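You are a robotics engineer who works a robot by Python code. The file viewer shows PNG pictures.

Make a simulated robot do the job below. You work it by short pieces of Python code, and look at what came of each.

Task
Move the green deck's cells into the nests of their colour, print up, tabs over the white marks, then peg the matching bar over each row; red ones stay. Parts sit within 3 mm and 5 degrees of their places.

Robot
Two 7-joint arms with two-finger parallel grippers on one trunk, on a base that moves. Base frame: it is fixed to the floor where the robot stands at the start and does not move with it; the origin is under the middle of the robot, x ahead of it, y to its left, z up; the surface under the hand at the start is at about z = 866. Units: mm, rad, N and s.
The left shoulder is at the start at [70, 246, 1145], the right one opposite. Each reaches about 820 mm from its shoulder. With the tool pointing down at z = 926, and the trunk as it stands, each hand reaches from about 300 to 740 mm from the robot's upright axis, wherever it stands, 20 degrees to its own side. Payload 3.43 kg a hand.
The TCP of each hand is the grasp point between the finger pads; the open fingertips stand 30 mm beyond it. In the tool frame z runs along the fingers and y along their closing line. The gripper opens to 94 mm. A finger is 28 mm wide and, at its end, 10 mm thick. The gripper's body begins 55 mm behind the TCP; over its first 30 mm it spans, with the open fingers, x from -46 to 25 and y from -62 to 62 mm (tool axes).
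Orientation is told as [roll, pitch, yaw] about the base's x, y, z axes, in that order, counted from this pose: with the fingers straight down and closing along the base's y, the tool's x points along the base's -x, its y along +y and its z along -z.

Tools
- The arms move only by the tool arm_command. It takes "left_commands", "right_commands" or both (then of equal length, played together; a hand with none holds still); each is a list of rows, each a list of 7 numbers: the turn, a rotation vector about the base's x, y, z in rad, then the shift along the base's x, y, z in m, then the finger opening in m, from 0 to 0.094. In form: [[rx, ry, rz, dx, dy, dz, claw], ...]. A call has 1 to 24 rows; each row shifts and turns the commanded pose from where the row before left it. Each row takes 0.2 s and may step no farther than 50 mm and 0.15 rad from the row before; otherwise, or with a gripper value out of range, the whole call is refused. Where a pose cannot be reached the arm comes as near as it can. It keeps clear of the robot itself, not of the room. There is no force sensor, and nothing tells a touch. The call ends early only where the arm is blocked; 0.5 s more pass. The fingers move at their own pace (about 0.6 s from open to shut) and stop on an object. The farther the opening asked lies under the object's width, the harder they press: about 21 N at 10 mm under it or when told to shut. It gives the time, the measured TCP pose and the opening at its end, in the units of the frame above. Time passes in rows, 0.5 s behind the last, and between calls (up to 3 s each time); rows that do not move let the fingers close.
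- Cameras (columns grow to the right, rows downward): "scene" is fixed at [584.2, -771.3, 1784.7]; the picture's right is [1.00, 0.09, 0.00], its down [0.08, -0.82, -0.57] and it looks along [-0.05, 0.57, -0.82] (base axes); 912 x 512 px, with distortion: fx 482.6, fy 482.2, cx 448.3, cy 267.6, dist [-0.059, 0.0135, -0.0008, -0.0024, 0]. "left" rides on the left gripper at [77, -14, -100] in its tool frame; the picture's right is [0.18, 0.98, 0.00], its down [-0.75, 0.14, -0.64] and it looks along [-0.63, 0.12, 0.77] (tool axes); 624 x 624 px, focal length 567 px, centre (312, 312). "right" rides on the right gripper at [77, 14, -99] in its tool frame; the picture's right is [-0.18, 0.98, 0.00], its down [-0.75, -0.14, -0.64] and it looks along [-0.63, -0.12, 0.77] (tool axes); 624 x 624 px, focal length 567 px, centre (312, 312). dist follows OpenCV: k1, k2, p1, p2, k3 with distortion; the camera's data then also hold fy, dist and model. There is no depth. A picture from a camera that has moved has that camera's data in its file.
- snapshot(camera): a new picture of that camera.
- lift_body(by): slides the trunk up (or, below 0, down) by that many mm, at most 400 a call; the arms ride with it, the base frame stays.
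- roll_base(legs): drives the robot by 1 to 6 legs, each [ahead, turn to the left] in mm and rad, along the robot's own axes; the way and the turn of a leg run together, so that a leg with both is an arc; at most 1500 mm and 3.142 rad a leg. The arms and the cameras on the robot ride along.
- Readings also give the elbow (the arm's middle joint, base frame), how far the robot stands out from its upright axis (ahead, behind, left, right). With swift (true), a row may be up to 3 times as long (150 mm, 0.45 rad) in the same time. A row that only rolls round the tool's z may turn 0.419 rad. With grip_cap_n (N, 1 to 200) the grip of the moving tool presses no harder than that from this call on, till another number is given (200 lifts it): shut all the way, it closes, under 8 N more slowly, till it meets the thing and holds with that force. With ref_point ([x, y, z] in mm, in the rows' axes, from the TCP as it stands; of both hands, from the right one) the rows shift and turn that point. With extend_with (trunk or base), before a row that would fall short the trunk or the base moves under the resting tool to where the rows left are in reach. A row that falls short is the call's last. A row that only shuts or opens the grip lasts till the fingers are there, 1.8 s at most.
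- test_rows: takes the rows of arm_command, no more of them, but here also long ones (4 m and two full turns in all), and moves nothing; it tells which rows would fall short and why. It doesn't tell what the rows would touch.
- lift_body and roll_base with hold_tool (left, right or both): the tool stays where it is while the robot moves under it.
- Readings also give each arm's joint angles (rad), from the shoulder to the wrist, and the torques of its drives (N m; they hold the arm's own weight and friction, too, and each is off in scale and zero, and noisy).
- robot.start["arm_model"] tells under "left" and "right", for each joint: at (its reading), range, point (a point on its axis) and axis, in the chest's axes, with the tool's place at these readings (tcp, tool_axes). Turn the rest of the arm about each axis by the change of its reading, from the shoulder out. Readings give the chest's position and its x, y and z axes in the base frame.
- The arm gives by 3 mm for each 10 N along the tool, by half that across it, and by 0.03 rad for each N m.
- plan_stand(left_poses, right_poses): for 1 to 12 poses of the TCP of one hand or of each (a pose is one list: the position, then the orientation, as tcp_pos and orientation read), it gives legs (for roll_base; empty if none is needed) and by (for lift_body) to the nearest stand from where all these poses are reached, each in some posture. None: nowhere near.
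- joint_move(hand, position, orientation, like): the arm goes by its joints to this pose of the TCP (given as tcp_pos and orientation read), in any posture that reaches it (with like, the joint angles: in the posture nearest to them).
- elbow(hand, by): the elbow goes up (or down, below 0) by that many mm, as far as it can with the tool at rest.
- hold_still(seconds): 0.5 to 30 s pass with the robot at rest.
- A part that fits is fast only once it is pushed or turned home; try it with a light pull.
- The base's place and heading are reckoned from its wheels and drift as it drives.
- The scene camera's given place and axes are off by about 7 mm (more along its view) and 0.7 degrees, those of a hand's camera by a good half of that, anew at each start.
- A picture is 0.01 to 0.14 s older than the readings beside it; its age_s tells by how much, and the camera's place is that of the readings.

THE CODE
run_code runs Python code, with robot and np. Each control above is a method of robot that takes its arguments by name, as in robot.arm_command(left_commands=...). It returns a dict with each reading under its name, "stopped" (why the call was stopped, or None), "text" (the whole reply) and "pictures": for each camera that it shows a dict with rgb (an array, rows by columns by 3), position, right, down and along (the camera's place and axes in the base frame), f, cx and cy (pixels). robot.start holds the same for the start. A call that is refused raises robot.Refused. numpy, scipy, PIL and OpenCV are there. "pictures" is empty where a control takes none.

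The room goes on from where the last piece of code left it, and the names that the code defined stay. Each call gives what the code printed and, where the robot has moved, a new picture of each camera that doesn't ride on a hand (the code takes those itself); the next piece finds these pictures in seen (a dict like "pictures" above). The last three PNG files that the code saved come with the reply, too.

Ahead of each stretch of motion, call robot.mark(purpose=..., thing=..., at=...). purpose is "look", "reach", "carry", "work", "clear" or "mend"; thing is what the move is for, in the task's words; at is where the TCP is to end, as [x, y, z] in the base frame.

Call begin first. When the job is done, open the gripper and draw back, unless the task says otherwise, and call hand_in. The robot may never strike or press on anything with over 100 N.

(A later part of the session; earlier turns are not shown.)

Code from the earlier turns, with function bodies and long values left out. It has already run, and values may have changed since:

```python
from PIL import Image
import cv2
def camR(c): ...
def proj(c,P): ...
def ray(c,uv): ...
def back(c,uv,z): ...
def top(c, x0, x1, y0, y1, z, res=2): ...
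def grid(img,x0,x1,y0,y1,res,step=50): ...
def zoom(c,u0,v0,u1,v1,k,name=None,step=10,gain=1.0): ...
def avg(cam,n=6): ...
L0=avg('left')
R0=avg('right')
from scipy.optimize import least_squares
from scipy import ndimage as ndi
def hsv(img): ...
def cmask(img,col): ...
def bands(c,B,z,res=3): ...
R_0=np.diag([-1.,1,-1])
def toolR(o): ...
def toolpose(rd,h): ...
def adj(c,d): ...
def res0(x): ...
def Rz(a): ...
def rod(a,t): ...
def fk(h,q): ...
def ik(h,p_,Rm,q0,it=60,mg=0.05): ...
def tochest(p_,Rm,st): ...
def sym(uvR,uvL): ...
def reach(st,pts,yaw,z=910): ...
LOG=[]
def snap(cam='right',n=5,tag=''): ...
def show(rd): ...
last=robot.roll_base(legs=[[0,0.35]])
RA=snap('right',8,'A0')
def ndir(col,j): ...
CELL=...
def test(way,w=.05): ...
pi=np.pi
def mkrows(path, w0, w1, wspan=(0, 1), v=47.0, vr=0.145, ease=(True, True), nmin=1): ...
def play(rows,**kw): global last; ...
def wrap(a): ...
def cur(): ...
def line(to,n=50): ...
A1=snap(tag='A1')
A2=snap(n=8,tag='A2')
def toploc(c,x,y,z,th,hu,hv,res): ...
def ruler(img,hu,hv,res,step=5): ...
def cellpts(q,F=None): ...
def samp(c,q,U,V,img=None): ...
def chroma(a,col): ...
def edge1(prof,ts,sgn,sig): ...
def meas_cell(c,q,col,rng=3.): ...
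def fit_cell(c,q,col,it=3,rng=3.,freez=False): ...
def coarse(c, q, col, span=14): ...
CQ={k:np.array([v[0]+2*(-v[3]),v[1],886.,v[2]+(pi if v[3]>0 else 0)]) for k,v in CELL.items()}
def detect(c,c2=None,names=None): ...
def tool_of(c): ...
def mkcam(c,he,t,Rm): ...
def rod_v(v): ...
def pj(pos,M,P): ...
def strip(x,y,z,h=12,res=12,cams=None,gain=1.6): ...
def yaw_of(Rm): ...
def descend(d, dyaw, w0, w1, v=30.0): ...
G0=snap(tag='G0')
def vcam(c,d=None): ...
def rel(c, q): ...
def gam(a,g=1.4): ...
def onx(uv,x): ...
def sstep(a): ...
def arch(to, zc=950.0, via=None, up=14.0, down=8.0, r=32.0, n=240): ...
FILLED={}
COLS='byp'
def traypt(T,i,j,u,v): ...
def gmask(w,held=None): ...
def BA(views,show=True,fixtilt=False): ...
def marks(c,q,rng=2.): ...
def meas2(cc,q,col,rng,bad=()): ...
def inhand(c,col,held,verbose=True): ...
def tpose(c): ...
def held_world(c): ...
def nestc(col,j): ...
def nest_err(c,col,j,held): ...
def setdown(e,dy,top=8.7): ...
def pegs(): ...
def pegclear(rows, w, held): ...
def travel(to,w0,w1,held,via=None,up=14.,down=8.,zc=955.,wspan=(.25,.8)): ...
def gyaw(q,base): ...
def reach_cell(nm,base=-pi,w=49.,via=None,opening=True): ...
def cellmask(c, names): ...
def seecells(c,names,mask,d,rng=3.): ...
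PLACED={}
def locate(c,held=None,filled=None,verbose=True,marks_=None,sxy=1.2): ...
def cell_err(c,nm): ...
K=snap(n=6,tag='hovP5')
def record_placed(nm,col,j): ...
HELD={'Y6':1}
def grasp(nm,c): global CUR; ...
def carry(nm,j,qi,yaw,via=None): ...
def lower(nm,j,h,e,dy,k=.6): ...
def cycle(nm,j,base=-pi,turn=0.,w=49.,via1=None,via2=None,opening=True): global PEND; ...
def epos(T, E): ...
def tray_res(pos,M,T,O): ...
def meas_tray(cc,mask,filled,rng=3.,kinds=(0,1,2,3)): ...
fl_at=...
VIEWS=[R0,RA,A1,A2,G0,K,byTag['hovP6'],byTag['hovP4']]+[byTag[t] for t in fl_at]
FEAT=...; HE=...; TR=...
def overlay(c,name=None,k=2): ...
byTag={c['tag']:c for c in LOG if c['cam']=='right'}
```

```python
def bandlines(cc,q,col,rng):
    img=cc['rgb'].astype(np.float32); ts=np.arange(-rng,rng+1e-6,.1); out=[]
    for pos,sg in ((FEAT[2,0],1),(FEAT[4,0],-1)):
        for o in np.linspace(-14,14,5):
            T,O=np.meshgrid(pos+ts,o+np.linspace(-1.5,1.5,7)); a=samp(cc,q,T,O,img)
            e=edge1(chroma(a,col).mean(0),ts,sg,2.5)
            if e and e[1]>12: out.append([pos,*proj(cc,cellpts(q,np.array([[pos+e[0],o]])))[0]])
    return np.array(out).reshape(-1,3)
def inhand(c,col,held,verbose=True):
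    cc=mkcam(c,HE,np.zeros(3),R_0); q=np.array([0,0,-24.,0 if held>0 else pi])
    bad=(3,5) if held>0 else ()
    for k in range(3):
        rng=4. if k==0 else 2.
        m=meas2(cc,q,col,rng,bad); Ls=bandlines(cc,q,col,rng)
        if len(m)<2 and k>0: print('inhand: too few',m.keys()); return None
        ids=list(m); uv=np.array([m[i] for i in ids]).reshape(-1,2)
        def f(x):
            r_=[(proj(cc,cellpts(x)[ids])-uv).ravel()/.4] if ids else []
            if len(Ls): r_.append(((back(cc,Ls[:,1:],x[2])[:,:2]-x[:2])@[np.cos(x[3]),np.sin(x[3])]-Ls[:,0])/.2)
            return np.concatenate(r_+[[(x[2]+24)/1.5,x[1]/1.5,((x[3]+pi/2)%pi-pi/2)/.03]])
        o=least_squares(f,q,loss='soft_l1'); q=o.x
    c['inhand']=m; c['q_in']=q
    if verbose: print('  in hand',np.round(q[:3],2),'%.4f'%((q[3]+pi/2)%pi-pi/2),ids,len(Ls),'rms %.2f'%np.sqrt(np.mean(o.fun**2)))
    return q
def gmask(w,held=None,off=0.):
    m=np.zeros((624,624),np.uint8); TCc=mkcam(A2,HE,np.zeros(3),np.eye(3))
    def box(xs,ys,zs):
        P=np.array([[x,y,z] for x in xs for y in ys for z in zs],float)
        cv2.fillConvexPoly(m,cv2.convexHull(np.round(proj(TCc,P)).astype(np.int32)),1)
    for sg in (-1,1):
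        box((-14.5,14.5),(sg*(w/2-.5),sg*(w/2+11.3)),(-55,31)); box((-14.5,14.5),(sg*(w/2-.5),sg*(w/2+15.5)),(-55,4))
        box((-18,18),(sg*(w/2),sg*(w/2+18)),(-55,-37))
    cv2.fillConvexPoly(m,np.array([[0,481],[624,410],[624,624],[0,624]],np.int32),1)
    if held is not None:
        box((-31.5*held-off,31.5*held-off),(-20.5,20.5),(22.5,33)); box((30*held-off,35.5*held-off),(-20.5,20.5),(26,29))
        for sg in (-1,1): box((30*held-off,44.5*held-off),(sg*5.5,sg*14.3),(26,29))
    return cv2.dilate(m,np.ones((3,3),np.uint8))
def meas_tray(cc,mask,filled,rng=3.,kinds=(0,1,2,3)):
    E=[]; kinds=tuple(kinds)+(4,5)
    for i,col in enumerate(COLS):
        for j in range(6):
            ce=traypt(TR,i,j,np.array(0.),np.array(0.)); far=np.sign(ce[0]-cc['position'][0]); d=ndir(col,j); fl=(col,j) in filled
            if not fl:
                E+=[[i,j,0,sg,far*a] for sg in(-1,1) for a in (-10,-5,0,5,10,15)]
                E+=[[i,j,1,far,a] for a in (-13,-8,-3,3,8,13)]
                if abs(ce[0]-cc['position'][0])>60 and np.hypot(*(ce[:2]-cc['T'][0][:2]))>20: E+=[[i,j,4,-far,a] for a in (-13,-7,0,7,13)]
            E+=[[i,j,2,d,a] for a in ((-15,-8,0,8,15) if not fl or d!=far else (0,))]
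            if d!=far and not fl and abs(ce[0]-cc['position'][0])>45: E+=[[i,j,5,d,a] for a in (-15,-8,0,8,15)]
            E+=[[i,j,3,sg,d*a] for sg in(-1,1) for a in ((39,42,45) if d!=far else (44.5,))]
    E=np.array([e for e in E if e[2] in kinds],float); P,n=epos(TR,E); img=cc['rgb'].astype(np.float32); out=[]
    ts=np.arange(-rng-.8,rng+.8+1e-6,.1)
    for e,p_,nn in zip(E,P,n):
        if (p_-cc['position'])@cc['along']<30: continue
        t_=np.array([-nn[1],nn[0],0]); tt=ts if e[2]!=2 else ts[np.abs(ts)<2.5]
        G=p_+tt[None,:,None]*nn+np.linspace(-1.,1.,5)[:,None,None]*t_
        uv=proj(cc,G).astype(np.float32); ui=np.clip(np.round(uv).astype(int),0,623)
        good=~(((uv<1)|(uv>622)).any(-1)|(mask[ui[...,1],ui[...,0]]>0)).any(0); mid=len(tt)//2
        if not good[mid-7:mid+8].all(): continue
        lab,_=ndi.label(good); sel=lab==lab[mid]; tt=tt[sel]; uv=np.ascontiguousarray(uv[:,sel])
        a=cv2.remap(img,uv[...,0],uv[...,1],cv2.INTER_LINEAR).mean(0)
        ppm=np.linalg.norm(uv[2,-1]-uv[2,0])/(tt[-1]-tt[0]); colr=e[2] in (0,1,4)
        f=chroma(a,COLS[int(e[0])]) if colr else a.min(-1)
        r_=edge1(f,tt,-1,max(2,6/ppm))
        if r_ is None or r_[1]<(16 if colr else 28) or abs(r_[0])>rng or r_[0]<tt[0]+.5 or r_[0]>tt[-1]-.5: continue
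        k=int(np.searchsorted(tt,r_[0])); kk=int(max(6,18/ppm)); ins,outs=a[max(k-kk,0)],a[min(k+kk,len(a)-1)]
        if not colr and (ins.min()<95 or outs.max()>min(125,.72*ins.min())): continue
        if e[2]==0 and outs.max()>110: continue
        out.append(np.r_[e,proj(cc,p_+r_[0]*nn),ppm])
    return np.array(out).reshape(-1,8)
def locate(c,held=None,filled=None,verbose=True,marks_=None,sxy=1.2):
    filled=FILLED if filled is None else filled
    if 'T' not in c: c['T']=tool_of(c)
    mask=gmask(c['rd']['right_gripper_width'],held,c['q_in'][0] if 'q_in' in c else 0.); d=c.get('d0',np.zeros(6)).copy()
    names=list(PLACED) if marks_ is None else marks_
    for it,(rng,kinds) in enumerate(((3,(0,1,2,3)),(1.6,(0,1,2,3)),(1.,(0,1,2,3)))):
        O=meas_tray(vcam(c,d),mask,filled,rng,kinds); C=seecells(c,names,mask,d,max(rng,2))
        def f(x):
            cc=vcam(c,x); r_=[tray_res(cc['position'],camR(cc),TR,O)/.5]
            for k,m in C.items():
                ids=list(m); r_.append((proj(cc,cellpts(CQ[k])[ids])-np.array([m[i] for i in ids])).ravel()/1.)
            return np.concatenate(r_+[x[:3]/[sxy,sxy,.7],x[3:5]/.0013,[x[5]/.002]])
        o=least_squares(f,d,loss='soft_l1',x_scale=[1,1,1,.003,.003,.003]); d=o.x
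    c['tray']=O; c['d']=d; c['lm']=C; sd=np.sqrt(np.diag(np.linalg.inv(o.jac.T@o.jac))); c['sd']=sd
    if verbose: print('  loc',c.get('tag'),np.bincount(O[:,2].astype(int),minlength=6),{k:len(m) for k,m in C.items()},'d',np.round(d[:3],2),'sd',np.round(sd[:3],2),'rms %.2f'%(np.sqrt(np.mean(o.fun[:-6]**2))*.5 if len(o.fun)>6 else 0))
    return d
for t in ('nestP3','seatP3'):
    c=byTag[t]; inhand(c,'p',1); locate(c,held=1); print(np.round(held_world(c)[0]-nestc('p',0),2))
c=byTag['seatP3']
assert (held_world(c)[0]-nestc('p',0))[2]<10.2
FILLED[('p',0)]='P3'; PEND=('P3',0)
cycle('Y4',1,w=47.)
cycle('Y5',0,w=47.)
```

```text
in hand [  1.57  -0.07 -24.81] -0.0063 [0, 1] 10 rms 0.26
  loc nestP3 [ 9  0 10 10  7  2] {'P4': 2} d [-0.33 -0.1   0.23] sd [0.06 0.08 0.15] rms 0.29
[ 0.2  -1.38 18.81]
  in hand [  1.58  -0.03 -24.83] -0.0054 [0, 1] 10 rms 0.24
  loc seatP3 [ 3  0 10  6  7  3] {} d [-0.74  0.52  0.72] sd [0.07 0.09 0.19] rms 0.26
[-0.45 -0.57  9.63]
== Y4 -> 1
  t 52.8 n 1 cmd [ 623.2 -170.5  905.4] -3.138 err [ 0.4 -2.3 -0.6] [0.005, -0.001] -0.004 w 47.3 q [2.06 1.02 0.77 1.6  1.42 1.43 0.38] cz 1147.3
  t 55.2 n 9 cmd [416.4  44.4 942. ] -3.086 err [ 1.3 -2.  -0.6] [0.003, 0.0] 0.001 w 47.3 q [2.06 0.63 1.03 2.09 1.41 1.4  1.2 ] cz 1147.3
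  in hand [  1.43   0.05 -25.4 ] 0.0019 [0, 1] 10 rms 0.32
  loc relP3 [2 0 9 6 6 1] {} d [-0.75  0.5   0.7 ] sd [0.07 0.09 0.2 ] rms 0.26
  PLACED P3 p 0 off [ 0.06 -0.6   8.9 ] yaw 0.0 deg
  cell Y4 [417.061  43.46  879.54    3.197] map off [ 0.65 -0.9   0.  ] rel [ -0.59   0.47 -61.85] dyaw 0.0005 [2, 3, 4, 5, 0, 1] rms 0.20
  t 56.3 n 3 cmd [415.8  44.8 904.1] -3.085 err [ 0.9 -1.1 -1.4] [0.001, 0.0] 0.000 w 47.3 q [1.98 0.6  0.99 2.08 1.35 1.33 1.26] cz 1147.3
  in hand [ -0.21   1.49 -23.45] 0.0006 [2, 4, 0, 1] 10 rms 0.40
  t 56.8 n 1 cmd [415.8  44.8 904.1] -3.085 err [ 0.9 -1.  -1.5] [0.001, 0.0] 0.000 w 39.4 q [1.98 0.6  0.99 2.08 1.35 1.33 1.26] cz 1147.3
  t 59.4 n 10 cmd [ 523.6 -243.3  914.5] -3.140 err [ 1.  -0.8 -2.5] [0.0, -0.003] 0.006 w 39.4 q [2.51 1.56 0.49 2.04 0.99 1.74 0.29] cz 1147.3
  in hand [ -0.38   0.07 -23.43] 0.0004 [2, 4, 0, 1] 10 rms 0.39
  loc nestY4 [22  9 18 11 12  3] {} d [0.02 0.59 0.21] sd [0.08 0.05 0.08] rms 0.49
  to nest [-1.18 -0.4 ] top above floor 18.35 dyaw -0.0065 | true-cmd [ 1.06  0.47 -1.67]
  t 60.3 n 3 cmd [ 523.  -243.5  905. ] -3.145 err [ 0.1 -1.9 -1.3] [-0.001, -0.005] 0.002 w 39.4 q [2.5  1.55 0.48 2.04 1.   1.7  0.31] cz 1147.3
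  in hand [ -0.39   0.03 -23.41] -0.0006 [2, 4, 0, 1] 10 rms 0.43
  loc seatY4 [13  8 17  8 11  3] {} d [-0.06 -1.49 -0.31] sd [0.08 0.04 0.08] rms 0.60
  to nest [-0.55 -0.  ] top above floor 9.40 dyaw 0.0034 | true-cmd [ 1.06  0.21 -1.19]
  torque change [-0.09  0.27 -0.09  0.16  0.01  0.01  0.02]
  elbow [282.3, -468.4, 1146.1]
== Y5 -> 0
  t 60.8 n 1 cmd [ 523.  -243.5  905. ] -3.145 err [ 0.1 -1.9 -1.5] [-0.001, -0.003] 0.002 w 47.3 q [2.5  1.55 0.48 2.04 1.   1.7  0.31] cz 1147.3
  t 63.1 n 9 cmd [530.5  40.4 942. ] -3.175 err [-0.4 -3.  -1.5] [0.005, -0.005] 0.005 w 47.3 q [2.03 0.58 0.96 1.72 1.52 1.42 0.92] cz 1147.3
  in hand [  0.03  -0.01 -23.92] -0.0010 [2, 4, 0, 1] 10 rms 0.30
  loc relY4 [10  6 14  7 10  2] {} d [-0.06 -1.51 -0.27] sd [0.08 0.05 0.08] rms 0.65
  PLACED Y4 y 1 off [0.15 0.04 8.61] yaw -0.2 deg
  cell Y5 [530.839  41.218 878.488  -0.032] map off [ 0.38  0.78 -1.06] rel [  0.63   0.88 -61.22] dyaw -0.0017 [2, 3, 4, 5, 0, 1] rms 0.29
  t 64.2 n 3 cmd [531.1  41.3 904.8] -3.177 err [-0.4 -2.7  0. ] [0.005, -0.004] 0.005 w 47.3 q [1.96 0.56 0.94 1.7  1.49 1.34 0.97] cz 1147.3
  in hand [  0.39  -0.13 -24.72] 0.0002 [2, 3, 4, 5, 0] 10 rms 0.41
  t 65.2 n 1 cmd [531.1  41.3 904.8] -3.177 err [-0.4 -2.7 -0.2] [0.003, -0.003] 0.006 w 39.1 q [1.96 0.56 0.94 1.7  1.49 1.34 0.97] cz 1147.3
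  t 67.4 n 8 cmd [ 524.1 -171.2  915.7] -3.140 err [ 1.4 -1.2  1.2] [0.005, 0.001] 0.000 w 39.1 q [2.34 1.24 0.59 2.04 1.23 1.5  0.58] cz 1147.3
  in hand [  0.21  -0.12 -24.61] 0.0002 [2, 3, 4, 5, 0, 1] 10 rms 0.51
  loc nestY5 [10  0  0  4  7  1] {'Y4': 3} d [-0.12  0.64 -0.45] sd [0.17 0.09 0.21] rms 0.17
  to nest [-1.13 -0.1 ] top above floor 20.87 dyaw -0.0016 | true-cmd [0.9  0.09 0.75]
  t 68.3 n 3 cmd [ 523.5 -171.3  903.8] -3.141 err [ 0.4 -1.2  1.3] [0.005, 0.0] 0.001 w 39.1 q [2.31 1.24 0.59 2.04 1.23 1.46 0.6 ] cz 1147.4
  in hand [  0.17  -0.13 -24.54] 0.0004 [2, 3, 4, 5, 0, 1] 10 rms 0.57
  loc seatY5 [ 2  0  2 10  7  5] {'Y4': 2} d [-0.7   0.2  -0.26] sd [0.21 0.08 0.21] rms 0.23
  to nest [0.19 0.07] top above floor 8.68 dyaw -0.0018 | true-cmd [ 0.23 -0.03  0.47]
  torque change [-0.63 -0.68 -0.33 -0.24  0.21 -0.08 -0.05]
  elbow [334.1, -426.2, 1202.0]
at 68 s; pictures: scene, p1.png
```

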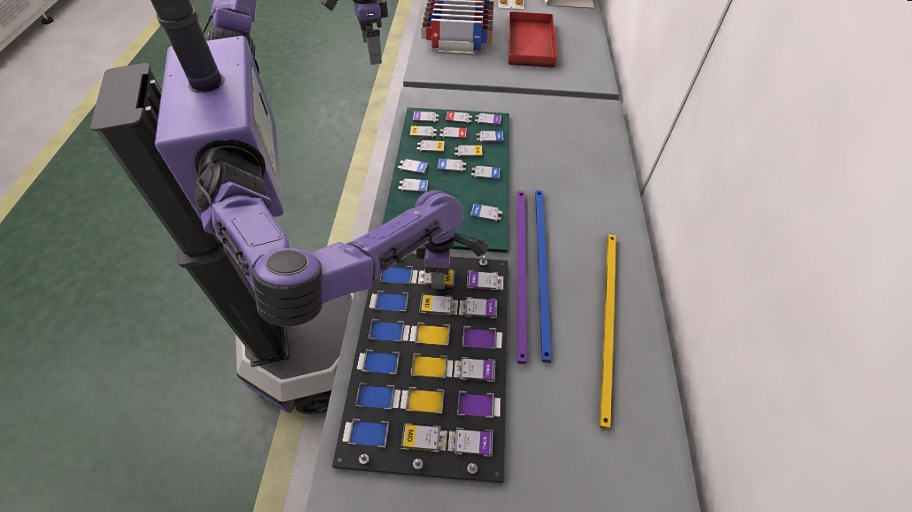

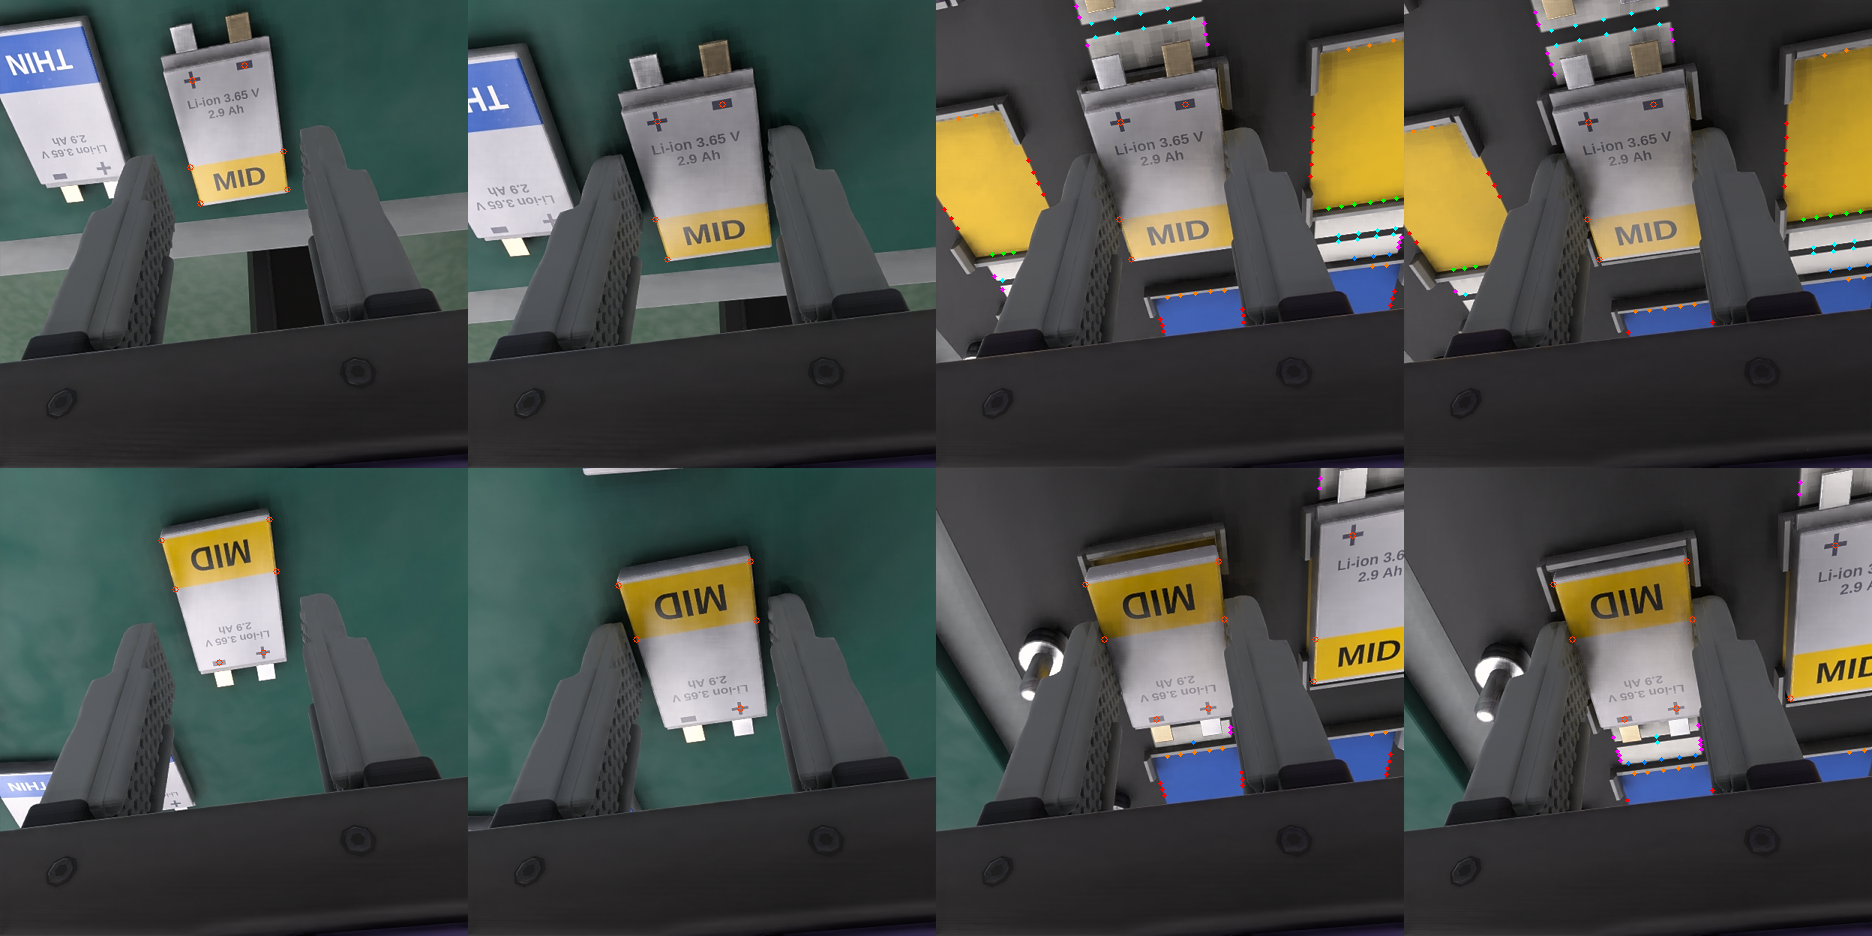

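```python
def refcam(c,known):
    # fit a camera's pose to cells whose places are known, then read the other cells off it
    M={}
    for k in CELL:
        q0=CQ.get(k+'d',DECK.get(k,CQ[k])).copy(); q0[2]=879.5
        q=coarse(c,q0,k[0].lower(),16)
        if q is None: continue
        q,m,e=fit_cell(c,q,k[0].lower())
        if q is not None and e<1 and len(m)>=4: M[k]=(q,m)
    kn=[k for k in M if k in known]
    def f(x):
        cc=adj(c,x); return np.concatenate([(proj(cc,cellpts(known[k])[list(M[k][1])])-np.array(list(M[k][1].values()))).ravel()/.4 for k in kn]+[x[:3]/4,x[3:]/.007])
    o=least_squares(f,np.zeros(6),x_scale=[1,1,1,.003,.003,.003]); cc=adj(c,o.x); print(kn,np.round(o.x,4),o.cost)
    return {k:fit_cell(cc,np.r_[coarse(cc,np.r_[M[k][0][:2],879.5,M[k][0][3]],k[0].lower())],k[0].lower())[0] for k in M},cc
byTag={c['tag']:c for c in LOG if c['cam']=='right'}
DECK={k:byTag['hov'+k]['q'] for k in ('P3','P4','Y4','Y5','P5','P6')}
known={k:CQ[k] for k in ('B4','B5','B6')}; known.update(DECK)
QL,L2=refcam(L0,known)
for k in QL: print(k,np.round(QL[k],3),np.round(CQ[k][:2],1))
for k in ('B2','P1','P2','Y1','B1','Y2','Y3','B3'):
    if k in QL: CQ[k]=QL[k]
    else: CQ[k]=CQ[k]+[7,1.5,879.5-CQ[k][2],0]
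SHOTS=[]
cycle('B4',5,w=47.)
cycle('B6',2,w=47.)
```

```text
['B4', 'B5', 'P3'] [ 9.4718  0.5265 -4.1201  0.0006 -0.0031 -0.0046] 11.598412559954152
P2 [621.333 401.271 879.5    -0.075] [612. 398.]
Y1 [425.737 327.75  879.5     3.175] [418. 324.]
B1 [629.02  324.723 879.5     0.091] [621. 323.]
Y2 [465.022 267.616 879.5     0.022] [458. 262.]
Y3 [571.692 258.083 879.5     0.089] [564. 255.]
B2 [424.747 181.213 879.5    -0.169] [417. 180.]
B3 [518.758 195.552 879.5     3.13 ] [511. 195.]
B4 [622.219 176.056 879.5    -0.04 ] [622.4 176. ]
B5 [435.582 110.336 879.5    -0.019] [435.6 110.2]
P3 [518.183 138.571 879.5     3.152] [ 621.9 -171.7]
== B4 -> 5
  t 68.9 n 1 cmd [ 523.5 -171.3  903.8] -3.141 err [ 0.  -0.8 -0.8] [0.004, -0.001] 0.001 w 47.3 q [2.31 1.24 0.58 2.04 1.23 1.46 0.6 ] cz 1147.2
  t 71.7 n 11 cmd [622.4 176.  942. ] -3.180 err [ 0.2 -1.4 -1.5] [-0.004, -0.003] 0.001 w 47.3 q [ 1.74 -0.03  1.    0.68  1.65  1.64  0.49] cz 1147.3
  in hand [  0.31  -0.15 -23.14] 0.0003 [2, 3, 4, 5, 0, 1] 10 rms 0.46
  loc relY5 [ 0  0  2 10  6  5] {} d [-0.6   0.28  0.74] sd [0.39 0.09 0.35] rms 0.18
  PLACED Y5 y 0 off [-0.   -0.05  8.87] yaw 0.2 deg
  cell B4 [622.787 174.281 879.197  -0.038] map off [ 0.37 -1.74  0.2 ] rel [ -0.18  -1.32 -61.44] dyaw -0.0017 [2, 3, 4, 5, 0, 1] rms 0.19
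  t 72.8 n 3 cmd [622.2 174.7 904.6] -3.182 err [-0.6 -1.2  0. ] [-0.004, -0.001] 0.005 w 47.3 q [ 1.68 -0.02  1.    0.69  1.64  1.57  0.53] cz 1147.3
  in hand [ -0.22  -1.54 -24.59] -0.0022 [2, 3, 4, 5, 0, 1] 10 rms 0.64
  t 73.8 n 1 cmd [622.2 174.7 904.6] -3.182 err [-0.4 -1.1 -0.2] [-0.004, -0.001] 0.005 w 39.5 q [ 1.68 -0.02  1.    0.68  1.64  1.57  0.52] cz 1147.3
  t 78.2 n 19 cmd [ 426.  -531.7  915.6] -3.140 err [ 0.8 -0.1 -0.8] [-0.002, -0.002] -0.002 w 39.5 q [ 2.11  2.29  1.26  1.83  0.49  2.19 -0.86] cz 1147.0
  in hand [ -0.16  -0.14 -24.61] 0.0013 [2, 3, 4, 5, 0, 1] 10 rms 0.57
  loc nestB4 [7 1 3 6 3 3] {} d [ 0.06 -1.09  0.13] sd [0.17 0.19 0.33] rms 0.28
  to nest [-1.04  0.46] top above floor 19.91 dyaw -0.0027 | true-cmd [ 1.13 -0.67 -0.07]
  t 79.1 n 3 cmd [ 425.5 -531.6  904. ] -3.142 err [ 0.3 -1.  -0.4] [-0.002, -0.003] 0.001 w 39.5 q [ 2.14  2.3   1.23  1.83  0.47  2.19 -0.86] cz 1144.1
  in hand [ -0.16  -0.18 -24.6 ] 0.0018 [2, 3, 4, 5, 0, 1] 10 rms 0.67
  loc seatB4 [5 1 3 8 2 2] {} d [ 0.2  -0.31  0.81] sd [0.11 0.11 0.21] rms 0.32
  to nest [-0.27 -0.21] top above floor 9.08 dyaw -0.0026 | true-cmd [ 0.86 -0.12  0.69]
  torque change [-0.16 -0.28 -0.33 -0.36  0.    0.12 -0.08]
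  elbow [99.2, -475.4, 1044.5]
== B6 -> 2
  t 79.7 n 1 cmd [ 425.5 -531.6  904. ] -3.142 err [ 0.1 -1.1 -0.6] [-0.002, -0.003] 0.001 w 47.3 q [ 2.14  2.3   1.23  1.83  0.47  2.19 -0.86] cz 1144.1
  t 83.6 n 16 cmd [618.7  33.6 942. ] -3.289 err [ 1.  -1.4  0.5] [0.001, 0.001] 0.002 w 47.3 q [1.95 0.48 0.94 1.33 1.6  1.48 0.74] cz 1144.1
  in hand [ -0.02  -0.32 -24.88] 0.0018 [2, 3, 4, 5, 0, 1] 10 rms 0.48
  loc relB4 [5 1 3 8 2 2] {} d [ 0.13 -0.3   0.67] sd [0.11 0.12 0.22] rms 0.34
  PLACED B4 b 5 off [-0.08  0.29  8.47] yaw 0.1 deg
  cell B6 [618.519  32.139 879.609   2.995] map off [-0.21 -1.48  0.61] rel [ -1.56  -0.39 -63.29] dyaw -0.0018 [2, 3, 4, 5, 0, 1] rms 0.23
  t 84.7 n 3 cmd [617.2  33.2 902.7] -3.291 err [2.2 0.7 0.6] [0.0, -0.003] 0.004 w 47.3 q [1.87 0.48 0.94 1.32 1.58 1.4  0.77] cz 1144.1
  in hand [  0.68   0.75 -23.09] -0.0018 [2, 4, 0, 1] 10 rms 0.31
  t 85.3 n 1 cmd [617.2  33.2 902.7] -3.291 err [2.2 0.7 0.3] [0.0, -0.003] 0.004 w 39.2 q [1.87 0.48 0.94 1.32 1.58 1.4  0.78] cz 1144.1
  t 88.3 n 12 cmd [ 426.6 -315.5  914.1] -3.140 err [ 0.4 -2.  -1.1] [0.0, -0.003] 0.001 w 39.2 q [ 2.26  2.18  0.93  2.34  0.45  2.26 -0.22] cz 1143.8
  in hand [  0.52   0.01 -22.89] -0.0007 [2, 4, 0, 1] 10 rms 0.46
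  loc nestB6 [13  9 14  9  5  0] {} d [-0.25 -0.22  0.31] sd [0.07 0.06 0.08] rms 0.40
  to nest [-0.09  1.06] top above floor 19.34 dyaw 0.0009 | true-cmd [-0.01 -0.97 -0.86]
  t 89.3 n 3 cmd [ 426.5 -314.9  903.1] -3.140 err [ 1.4 -0.9  1.3] [0.0, -0.003] 0.001 w 39.2 q [ 2.26  2.19  0.9   2.33  0.45  2.22 -0.2 ] cz 1144.5
  in hand [  0.47  -0.02 -22.84] -0.0014 [2, 4, 0, 1] 10 rms 0.47
  loc seatB6 [11  8 14  8  4  0] {} d [-0.82 -0.13 -0.02] sd [0.06 0.05 0.08] rms 0.41
  to nest [-0.78 -0.  ] top above floor 10.19 dyaw 0.0010 | true-cmd [ 0.74 -0.51  0.98]
  torque change [ 0.73 -0.1  -0.17 -0.64 -0.13 -0.19  0.05]
  elbow [138.3, -476.8, 1033.6]
Traceback (most recent call last):
  File "code36", line 26, in <module>
    cycle('B6',2,w=47.)
    ~~~~~^^^^^^^^^^^^^^
  File "code31", line 15, in cycle
    assert -e3[2]<TOP[col]+1.3 and np.abs(c['q_in'][:3]-h['q_in'][:3]).max()<.9,'not seated?'
           ^^^^^^^^^^^^^^^^^^^^^^^^^^^^^^^^^^^^^^^^^^^^^^^^^^^^^^^^^^^^^^^^^^^^
AssertionError: not seated?
at 89 s; pictures: scene, p1.png
```

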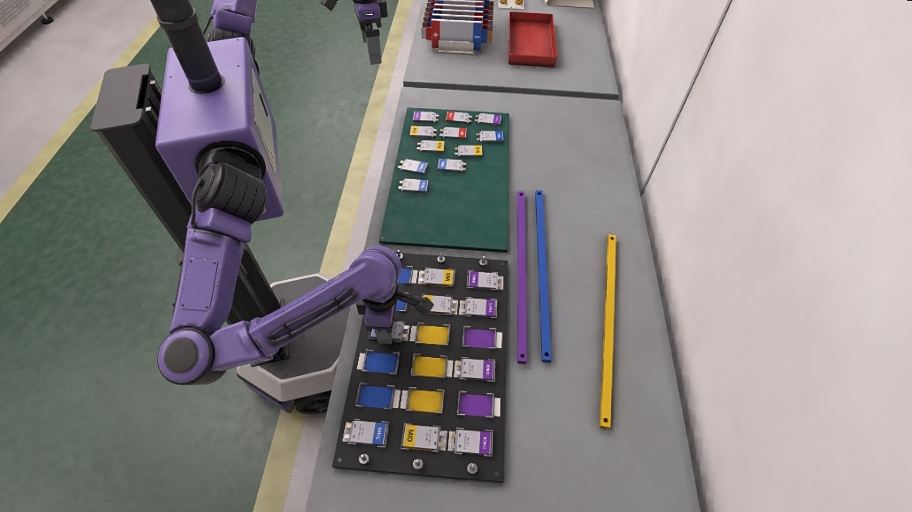

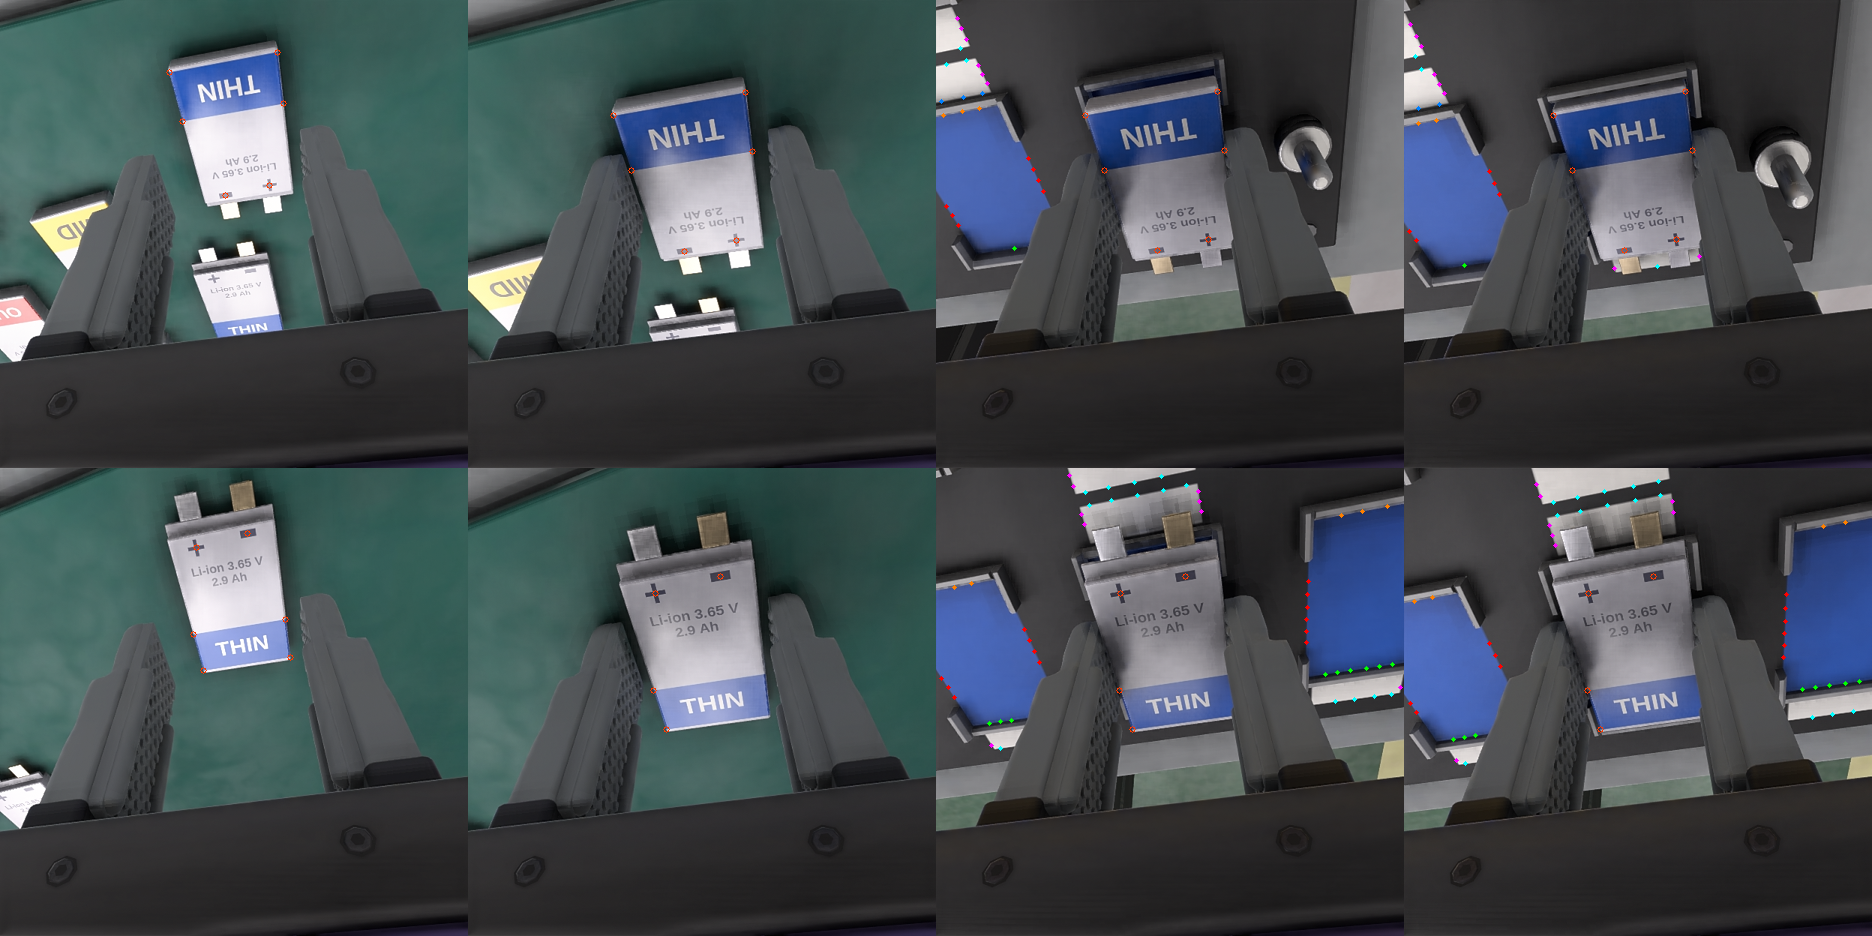

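```python
TOP={'b':8.6,'y':8.7,'p':8.7}
def finish(nm,j,c,e3):
    col=nm[0].lower()
    if -e3[2]>TOP[col]+1.1 and -e3[2]<TOP[col]+2.6:
        play([[0,0,0,e3[0]*.5/1000,e3[1]*.5/1000,(e3[2]+TOP[col])/1000,.032]])
        c=snap(n=3,tag='seat'+nm); e3,_=nest_err(c,col,j,HELD[nm])
    return c,e3
def cycle(nm,j,base=-pi,turn=0.,w=47.,via1=None,via2=None,opening=True,reach=True):
    global PEND
    print('==',nm,'->',j)
    if reach: reach_cell(nm,base,w,via1,opening)
    if PEND: record_placed(PEND[0],PEND[0][0].lower(),PEND[1]); PEND=None
    k=snap(n=4,tag='hov'+nm)
    g,qi=grasp(nm,k)
    h,e,dy=carry(nm,j,qi,base+turn,via2)
    c,e3=lower(nm,j,h,e,dy,.5); col=nm[0].lower()
    SHOTS.append(np.hstack([overlay(a,k=.75) for a in (k,g,h,c)]))
    Image.fromarray(np.vstack(SHOTS[-3:])).save('p1.png')
    print('  elbow',last['right_elbow'])
    assert np.abs(c['q_in'][:3]-h['q_in'][:3]).max()<.9,'slipped?'
    c,e3=finish(nm,j,c,e3)
    assert -e3[2]<TOP[col]+1.3,'not seated?'
    FILLED[(col,j)]=nm; PEND=(nm,j)
c=LOG[-1]; e3=nestc('b',2)-held_world(c)[0]
c,e3=finish('B6',2,c,e3); assert -e3[2]<9.9
FILLED[('b',2)]='B6'; PEND=('B6',2); SHOTS=[]
cycle('B3',0)
cycle('B2',1)
```

```text
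t 89.9 n 1 cmd [ 426.1 -314.9  901.5] -3.140 err [ 1.6 -1.3  0.1] [0.0, -0.003] 0.001 w 39.2 q [ 2.26  2.19  0.89  2.33  0.44  2.22 -0.2 ] cz 1144.5
  in hand [  0.47  -0.01 -22.82] -0.0015 [2, 4, 0, 1] 10 rms 0.45
  loc seatB6 [11  8 14  9  4  0] {} d [-0.9   0.1   0.27] sd [0.06 0.05 0.08] rms 0.42
  to nest [-0.64 -0.04] top above floor 8.56 dyaw 0.0016 | true-cmd [ 0.99 -0.49  0.92]
== B3 -> 0
  t 90.6 n 1 cmd [ 426.1 -314.9  901.5] -3.140 err [ 1.5 -1.2 -0.2] [-0.002, -0.001] 0.001 w 47.1 q [ 2.26  2.19  0.89  2.34  0.44  2.22 -0.2 ] cz 1144.4
  t 94.0 n 14 cmd [518.8 195.6 942. ] -3.153 err [ 0.  -2.2  0.7] [0.004, -0.002] 0.004 w 47.1 q [1.88 0.1  1.07 1.23 1.61 1.5  0.9 ] cz 1145.0
  in hand [  0.38   0.15 -22.41] -0.0008 [2, 4, 0, 1] 10 rms 0.45
  loc relB6 [10  5 12  7  4  0] {} d [-0.89  0.15  0.28] sd [0.06 0.06 0.08] rms 0.45
  PLACED B6 b 2 off [0.72 0.02 8.69] yaw -0.1 deg
  cell B3 [519.222 195.146 879.861   3.132] map off [ 0.46 -0.41  0.36] rel [  0.54   0.51 -63.22] dyaw -0.0024 [2, 3, 4, 5, 0, 1] rms 0.25
  t 95.0 n 3 cmd [519.3 196.1 902.8] -3.155 err [-0.6 -0.2 -1. ] [0.005, -0.002] 0.001 w 47.1 q [1.8  0.08 1.05 1.2  1.58 1.44 0.93] cz 1145.1
  in hand [ -0.04   1.65 -22.48] 0.0058 [2, 4, 0, 1] 10 rms 0.45
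  t 95.6 n 1 cmd [519.3 196.1 902.8] -3.155 err [-0.6  0.  -0.9] [0.003, -0.002] -0.001 w 39.3 q [1.8  0.08 1.05 1.2  1.58 1.44 0.93] cz 1145.0
  t 98.4 n 11 cmd [ 425.6 -171.4  913.5] -3.140 err [ 0.6 -0.  -1.9] [0.001, 0.003] 0.001 w 39.3 q [2.56 1.57 0.43 2.41 0.9  1.77 0.65] cz 1145.0
  in hand [  0.04   0.01 -22.82] 0.0005 [2, 4, 0, 1] 10 rms 0.40
  loc nestB3 [ 6  6 14  5  3  0] {} d [-0.15  0.77  0.59] sd [0.08 0.07 0.14] rms 0.35
  to nest [-0.88 -0.95] top above floor 19.10 dyaw 0.0018 | true-cmd [ 0.87  1.   -0.56]
  t 99.4 n 3 cmd [ 425.2 -171.8  903. ] -3.139 err [ 0.9 -1.3 -0.9] [-0.001, 0.001] -0.001 w 39.3 q [2.54 1.57 0.41 2.41 0.89 1.74 0.66] cz 1145.1
  in hand [  0.02  -0.02 -22.78] -0.0004 [2, 4, 0, 1] 10 rms 0.42
  loc seatB3 [ 6  5 13  7  2  0] {} d [-0.08  0.21  0.27] sd [0.07 0.06 0.12] rms 0.38
  to nest [-0.17  0.62] top above floor 8.89 dyaw 0.0036 | true-cmd [ 0.62 -0.19 -0.3 ]
  torque change [ 0.15  0.2  -0.25 -0.26  0.23  0.19 -0.05]
  elbow [275.0, -471.4, 1139.5]
== B2 -> 1
  t 99.9 n 1 cmd [ 425.2 -171.8  903. ] -3.139 err [ 1.  -1.4 -1.1] [-0.001, 0.001] -0.001 w 47.1 q [2.54 1.58 0.41 2.41 0.89 1.74 0.66] cz 1145.0
  t 102.7 n 11 cmd [424.7 181.2 942. ] -3.311 err [-0.9 -0.2 -0.7] [0.003, -0.001] 0.002 w 47.1 q [1.96 0.16 1.11 1.61 1.57 1.41 1.39] cz 1145.0
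  in hand [ -0.21  -0.02 -22.33] 0.0007 [2, 4, 0, 1] 10 rms 0.39
  loc relB3 [ 5  4 12  7  2  0] {} d [-0.1   0.25  0.28] sd [0.07 0.06 0.12] rms 0.39
  PLACED B3 b 0 off [ 0.43 -0.66  9.12] yaw -0.2 deg
  cell B2 [425.201 180.188 879.761  -0.165] map off [ 0.45 -1.02  0.26] rel [  1.14  -2.14 -61.6 ] dyaw 0.0011 [2, 3, 4, 5, 0, 1] rms 0.21
  t 103.8 n 3 cmd [425.9 179.1 904.4] -3.310 err [-0.1 -1.6 -0.1] [0.002, -0.002] 0.001 w 47.1 q [1.9  0.16 1.07 1.61 1.53 1.35 1.42] cz 1145.1
  in hand [  1.77  -0.99 -24.91] 0.0003 [2, 3, 4, 5, 1] 10 rms 0.47
  t 105.0 n 1 cmd [425.9 179.1 904.4] -3.310 err [ 0.3 -0.8 -1.5] [0.003, -0.002] 0.001 w 39.5 q [1.9  0.16 1.07 1.61 1.53 1.35 1.42] cz 1145.0
  t 108.0 n 12 cmd [ 427.6 -243.4  915.9] -3.140 err [ 0.5 -1.6 -0.5] [-0.001, -0.001] 0.000 w 39.5 q [2.42 2.01 0.69 2.4  0.52 2.19 0.1 ] cz 1144.8
  in hand [  1.41  -0.15 -24.94] 0.0074 [2, 3, 4, 5, 0, 1] 10 rms 0.48
  loc nestB2 [0 0 4 8 0 0] {'B6': 3, 'B3': 2} d [-0.32  0.41 -0.42] sd [0.11 0.09 0.12] rms 0.26
  to nest [-1.45  0.39] top above floor 19.62 dyaw -0.0050 | true-cmd [ 1.08 -0.56 -0.35]
  t 109.1 n 3 cmd [ 426.6 -243.3  904.9] -3.144 err [ 1.5 -2.  -0.5] [-0.002, -0.001] 0.002 w 39.5 q [2.42 2.02 0.66 2.4  0.51 2.15 0.12] cz 1144.9
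  in hand [  1.33  -0.15 -24.8 ] 0.0076 [2, 3, 4, 5, 0, 1] 10 rms 0.60
  loc seatB2 [ 0  0  3 11  0  0] {'B6': 2, 'B3': 2} d [ 0.01 -0.06 -0.35] sd [0.12 0.08 0.1 ] rms 0.23
  to nest [-0.33  0.34] top above floor 8.68 dyaw -0.0047 | true-cmd [ 0.82 -0.62 -0.4 ]
  torque change [ 0.41 -0.65 -0.49 -0.47  0.16  0.17  0.02]
  elbow [192.6, -480.4, 1049.4]
at 109 s; pictures: scene, p1.png
```

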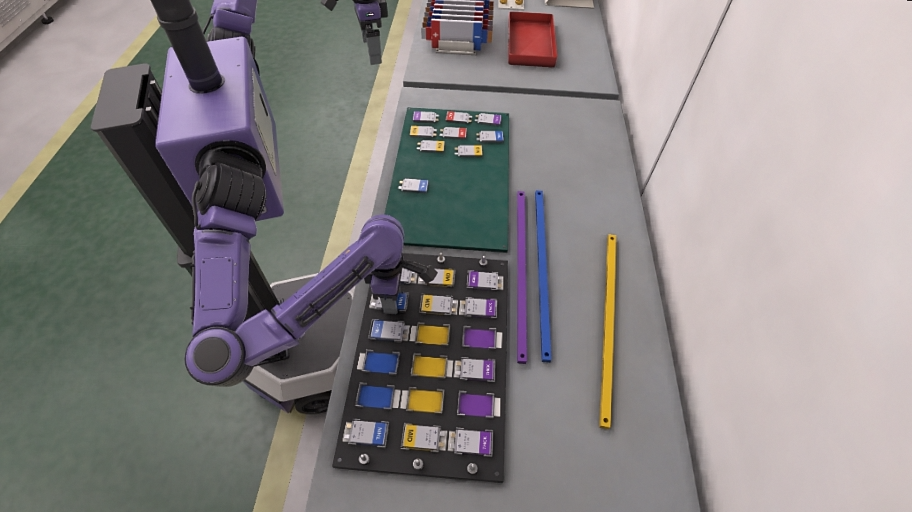

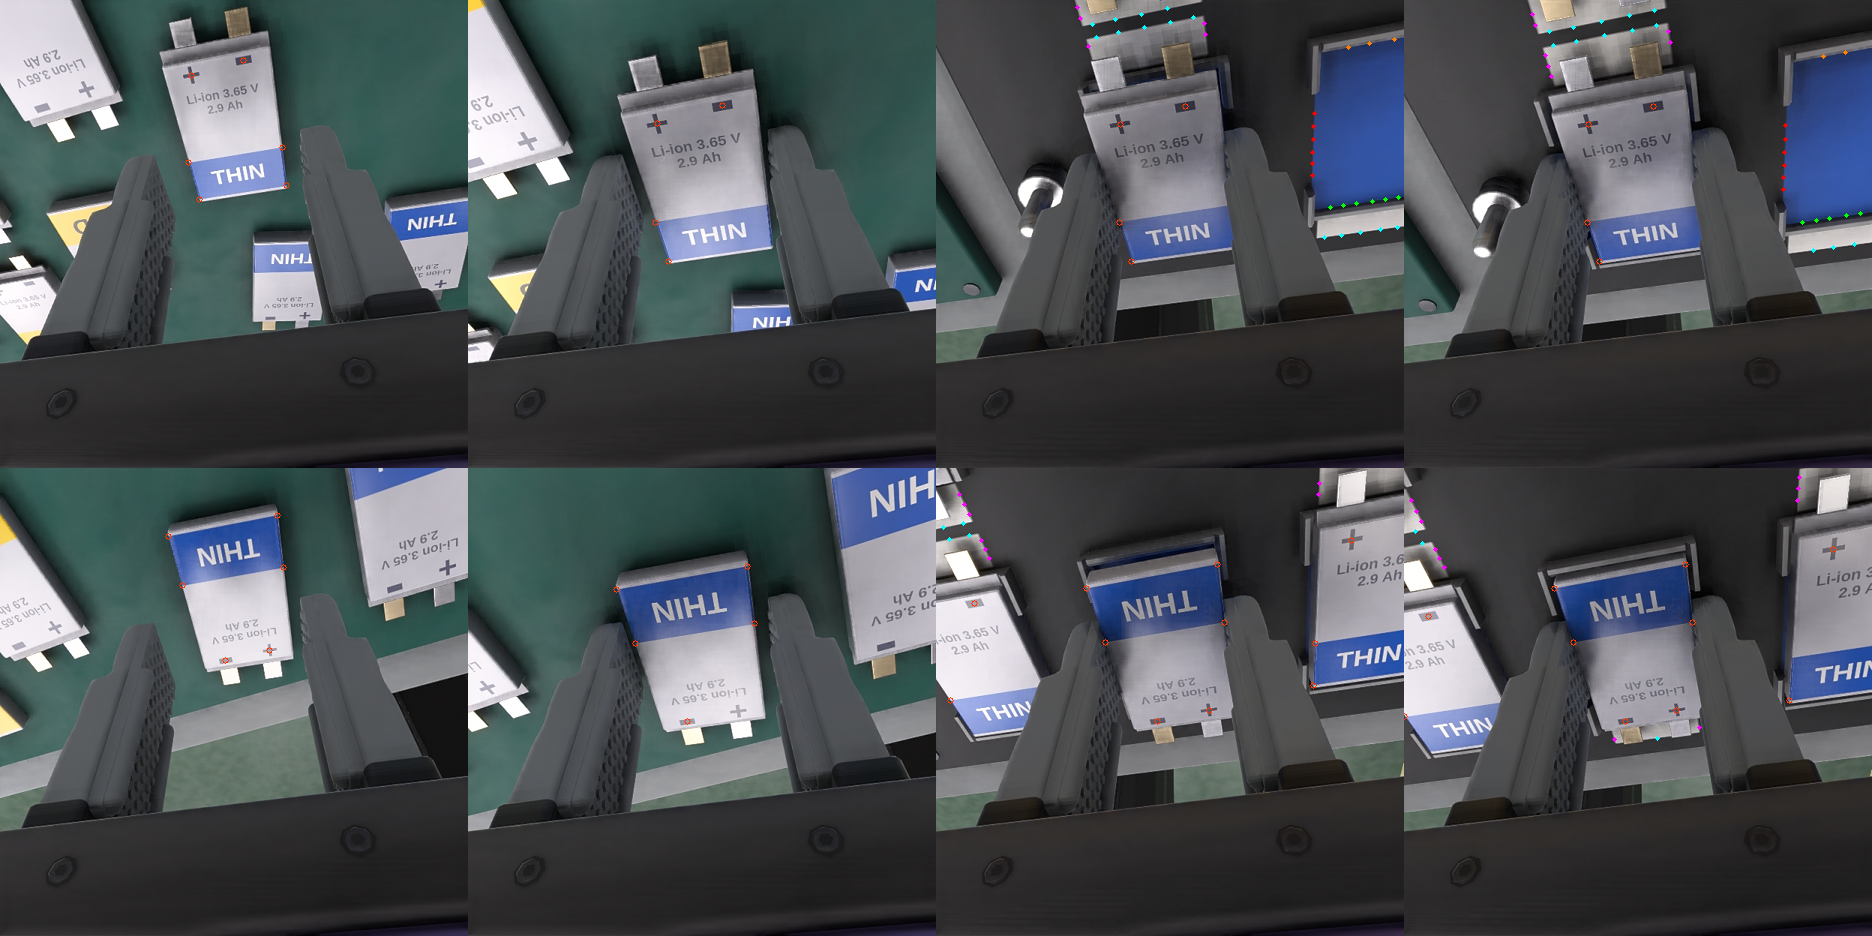

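```python
SHOTS=[]
cycle('B5',4,base=0.,turn=-pi)
```

```text
== B5 -> 4
  t 109.6 n 1 cmd [ 426.6 -243.3  904.9] -3.144 err [ 1.7 -2.1 -0.9] [0.0, -0.003] 0.002 w 47.1 q [2.42 2.02 0.66 2.4  0.51 2.15 0.12] cz 1144.8
  t 114.6 n 22 cmd [435.6 110.2 942. ] -0.015 err [-0.5 -1.3 -0.8] [0.002, 0.002] -0.001 w 47.1 q [ 2.04  0.39  1.03  1.84  1.55  1.36 -1.91] cz 1144.8
  in hand [  1.62  -0.29 -24.54] 0.0069 [2, 3, 4, 5, 0, 1] 10 rms 0.38
  loc relB2 [ 0  0  3 11  0  0] {'B3': 2} d [ 0.   -0.   -0.38] sd [0.13 0.08 0.1 ] rms 0.24
  PLACED B2 b 1 off [ 0.27 -0.3   8.56] yaw 0.2 deg
  cell B5 [435.637 109.745 879.064  -0.013] map off [ 0.07 -0.49  0.06] rel [  0.27  -0.05 -61.69] dyaw 0.0033 [2, 3, 4, 5, 0, 1] rms 0.25
  t 115.7 n 3 cmd [435.8 110.2 904.3] -0.011 err [-0.2 -1.6  0.2] [0.0, -0.005] -0.004 w 47.1 q [ 1.97  0.37  1.    1.83  1.5   1.29 -1.86] cz 1144.8
  in hand [ -0.81  -0.42 -25.25] 0.0036 [2, 4, 0, 1] 10 rms 0.39
  t 116.9 n 1 cmd [435.8 110.2 904.3] -0.011 err [-0.  -1.4 -0.1] [-0.003, -0.003] 0.005 w 39.5 q [ 1.97  0.36  1.    1.83  1.5   1.29 -1.87] cz 1144.8
  t 122.1 n 23 cmd [ 425.3 -459.6  916.3] -3.140 err [ 0.6 -0.2 -1.1] [0.001, 0.001] 0.006 w 39.5 q [ 2.31  2.37  1.13  2.05  0.24  2.43 -0.85] cz 1144.8
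  in hand [ -0.74  -0.02 -24.74] -0.0008 [2, 4, 0, 1] 10 rms 0.37
  loc nestB5 [ 8  3 10  6  3  0] {} d [0.05 0.38 0.07] sd [0.08 0.08 0.16] rms 0.36
  to nest [-0.73 -0.88] top above floor 18.87 dyaw -0.0065 | true-cmd [ 0.79  0.83 -1.65]
  t 123.1 n 3 cmd [ 424.9 -460.1  906. ] -3.145 err [ 0.9 -0.9 -0.9] [-0.002, -0.001] 0.003 w 39.5 q [ 2.32  2.38  1.1   2.04  0.23  2.4  -0.84] cz 1144.8
  in hand [ -0.75  -0.04 -24.71] -0.0013 [2, 4, 0, 1] 10 rms 0.41
  loc seatB5 [ 5  3 12  8  2  0] {} d [ 0.03  0.14 -0.01] sd [0.07 0.07 0.16] rms 0.38
  to nest [-0.64  0.21] top above floor 8.83 dyaw 0.0034 | true-cmd [ 1.07  0.16 -1.45]
  torque change [-0.58 -1.26  0.24 -0.46  0.1  -0.07 -0.04]
  elbow [101.5, -456.3, 1005.2]
at 123 s; pictures: scene, p1.png
```

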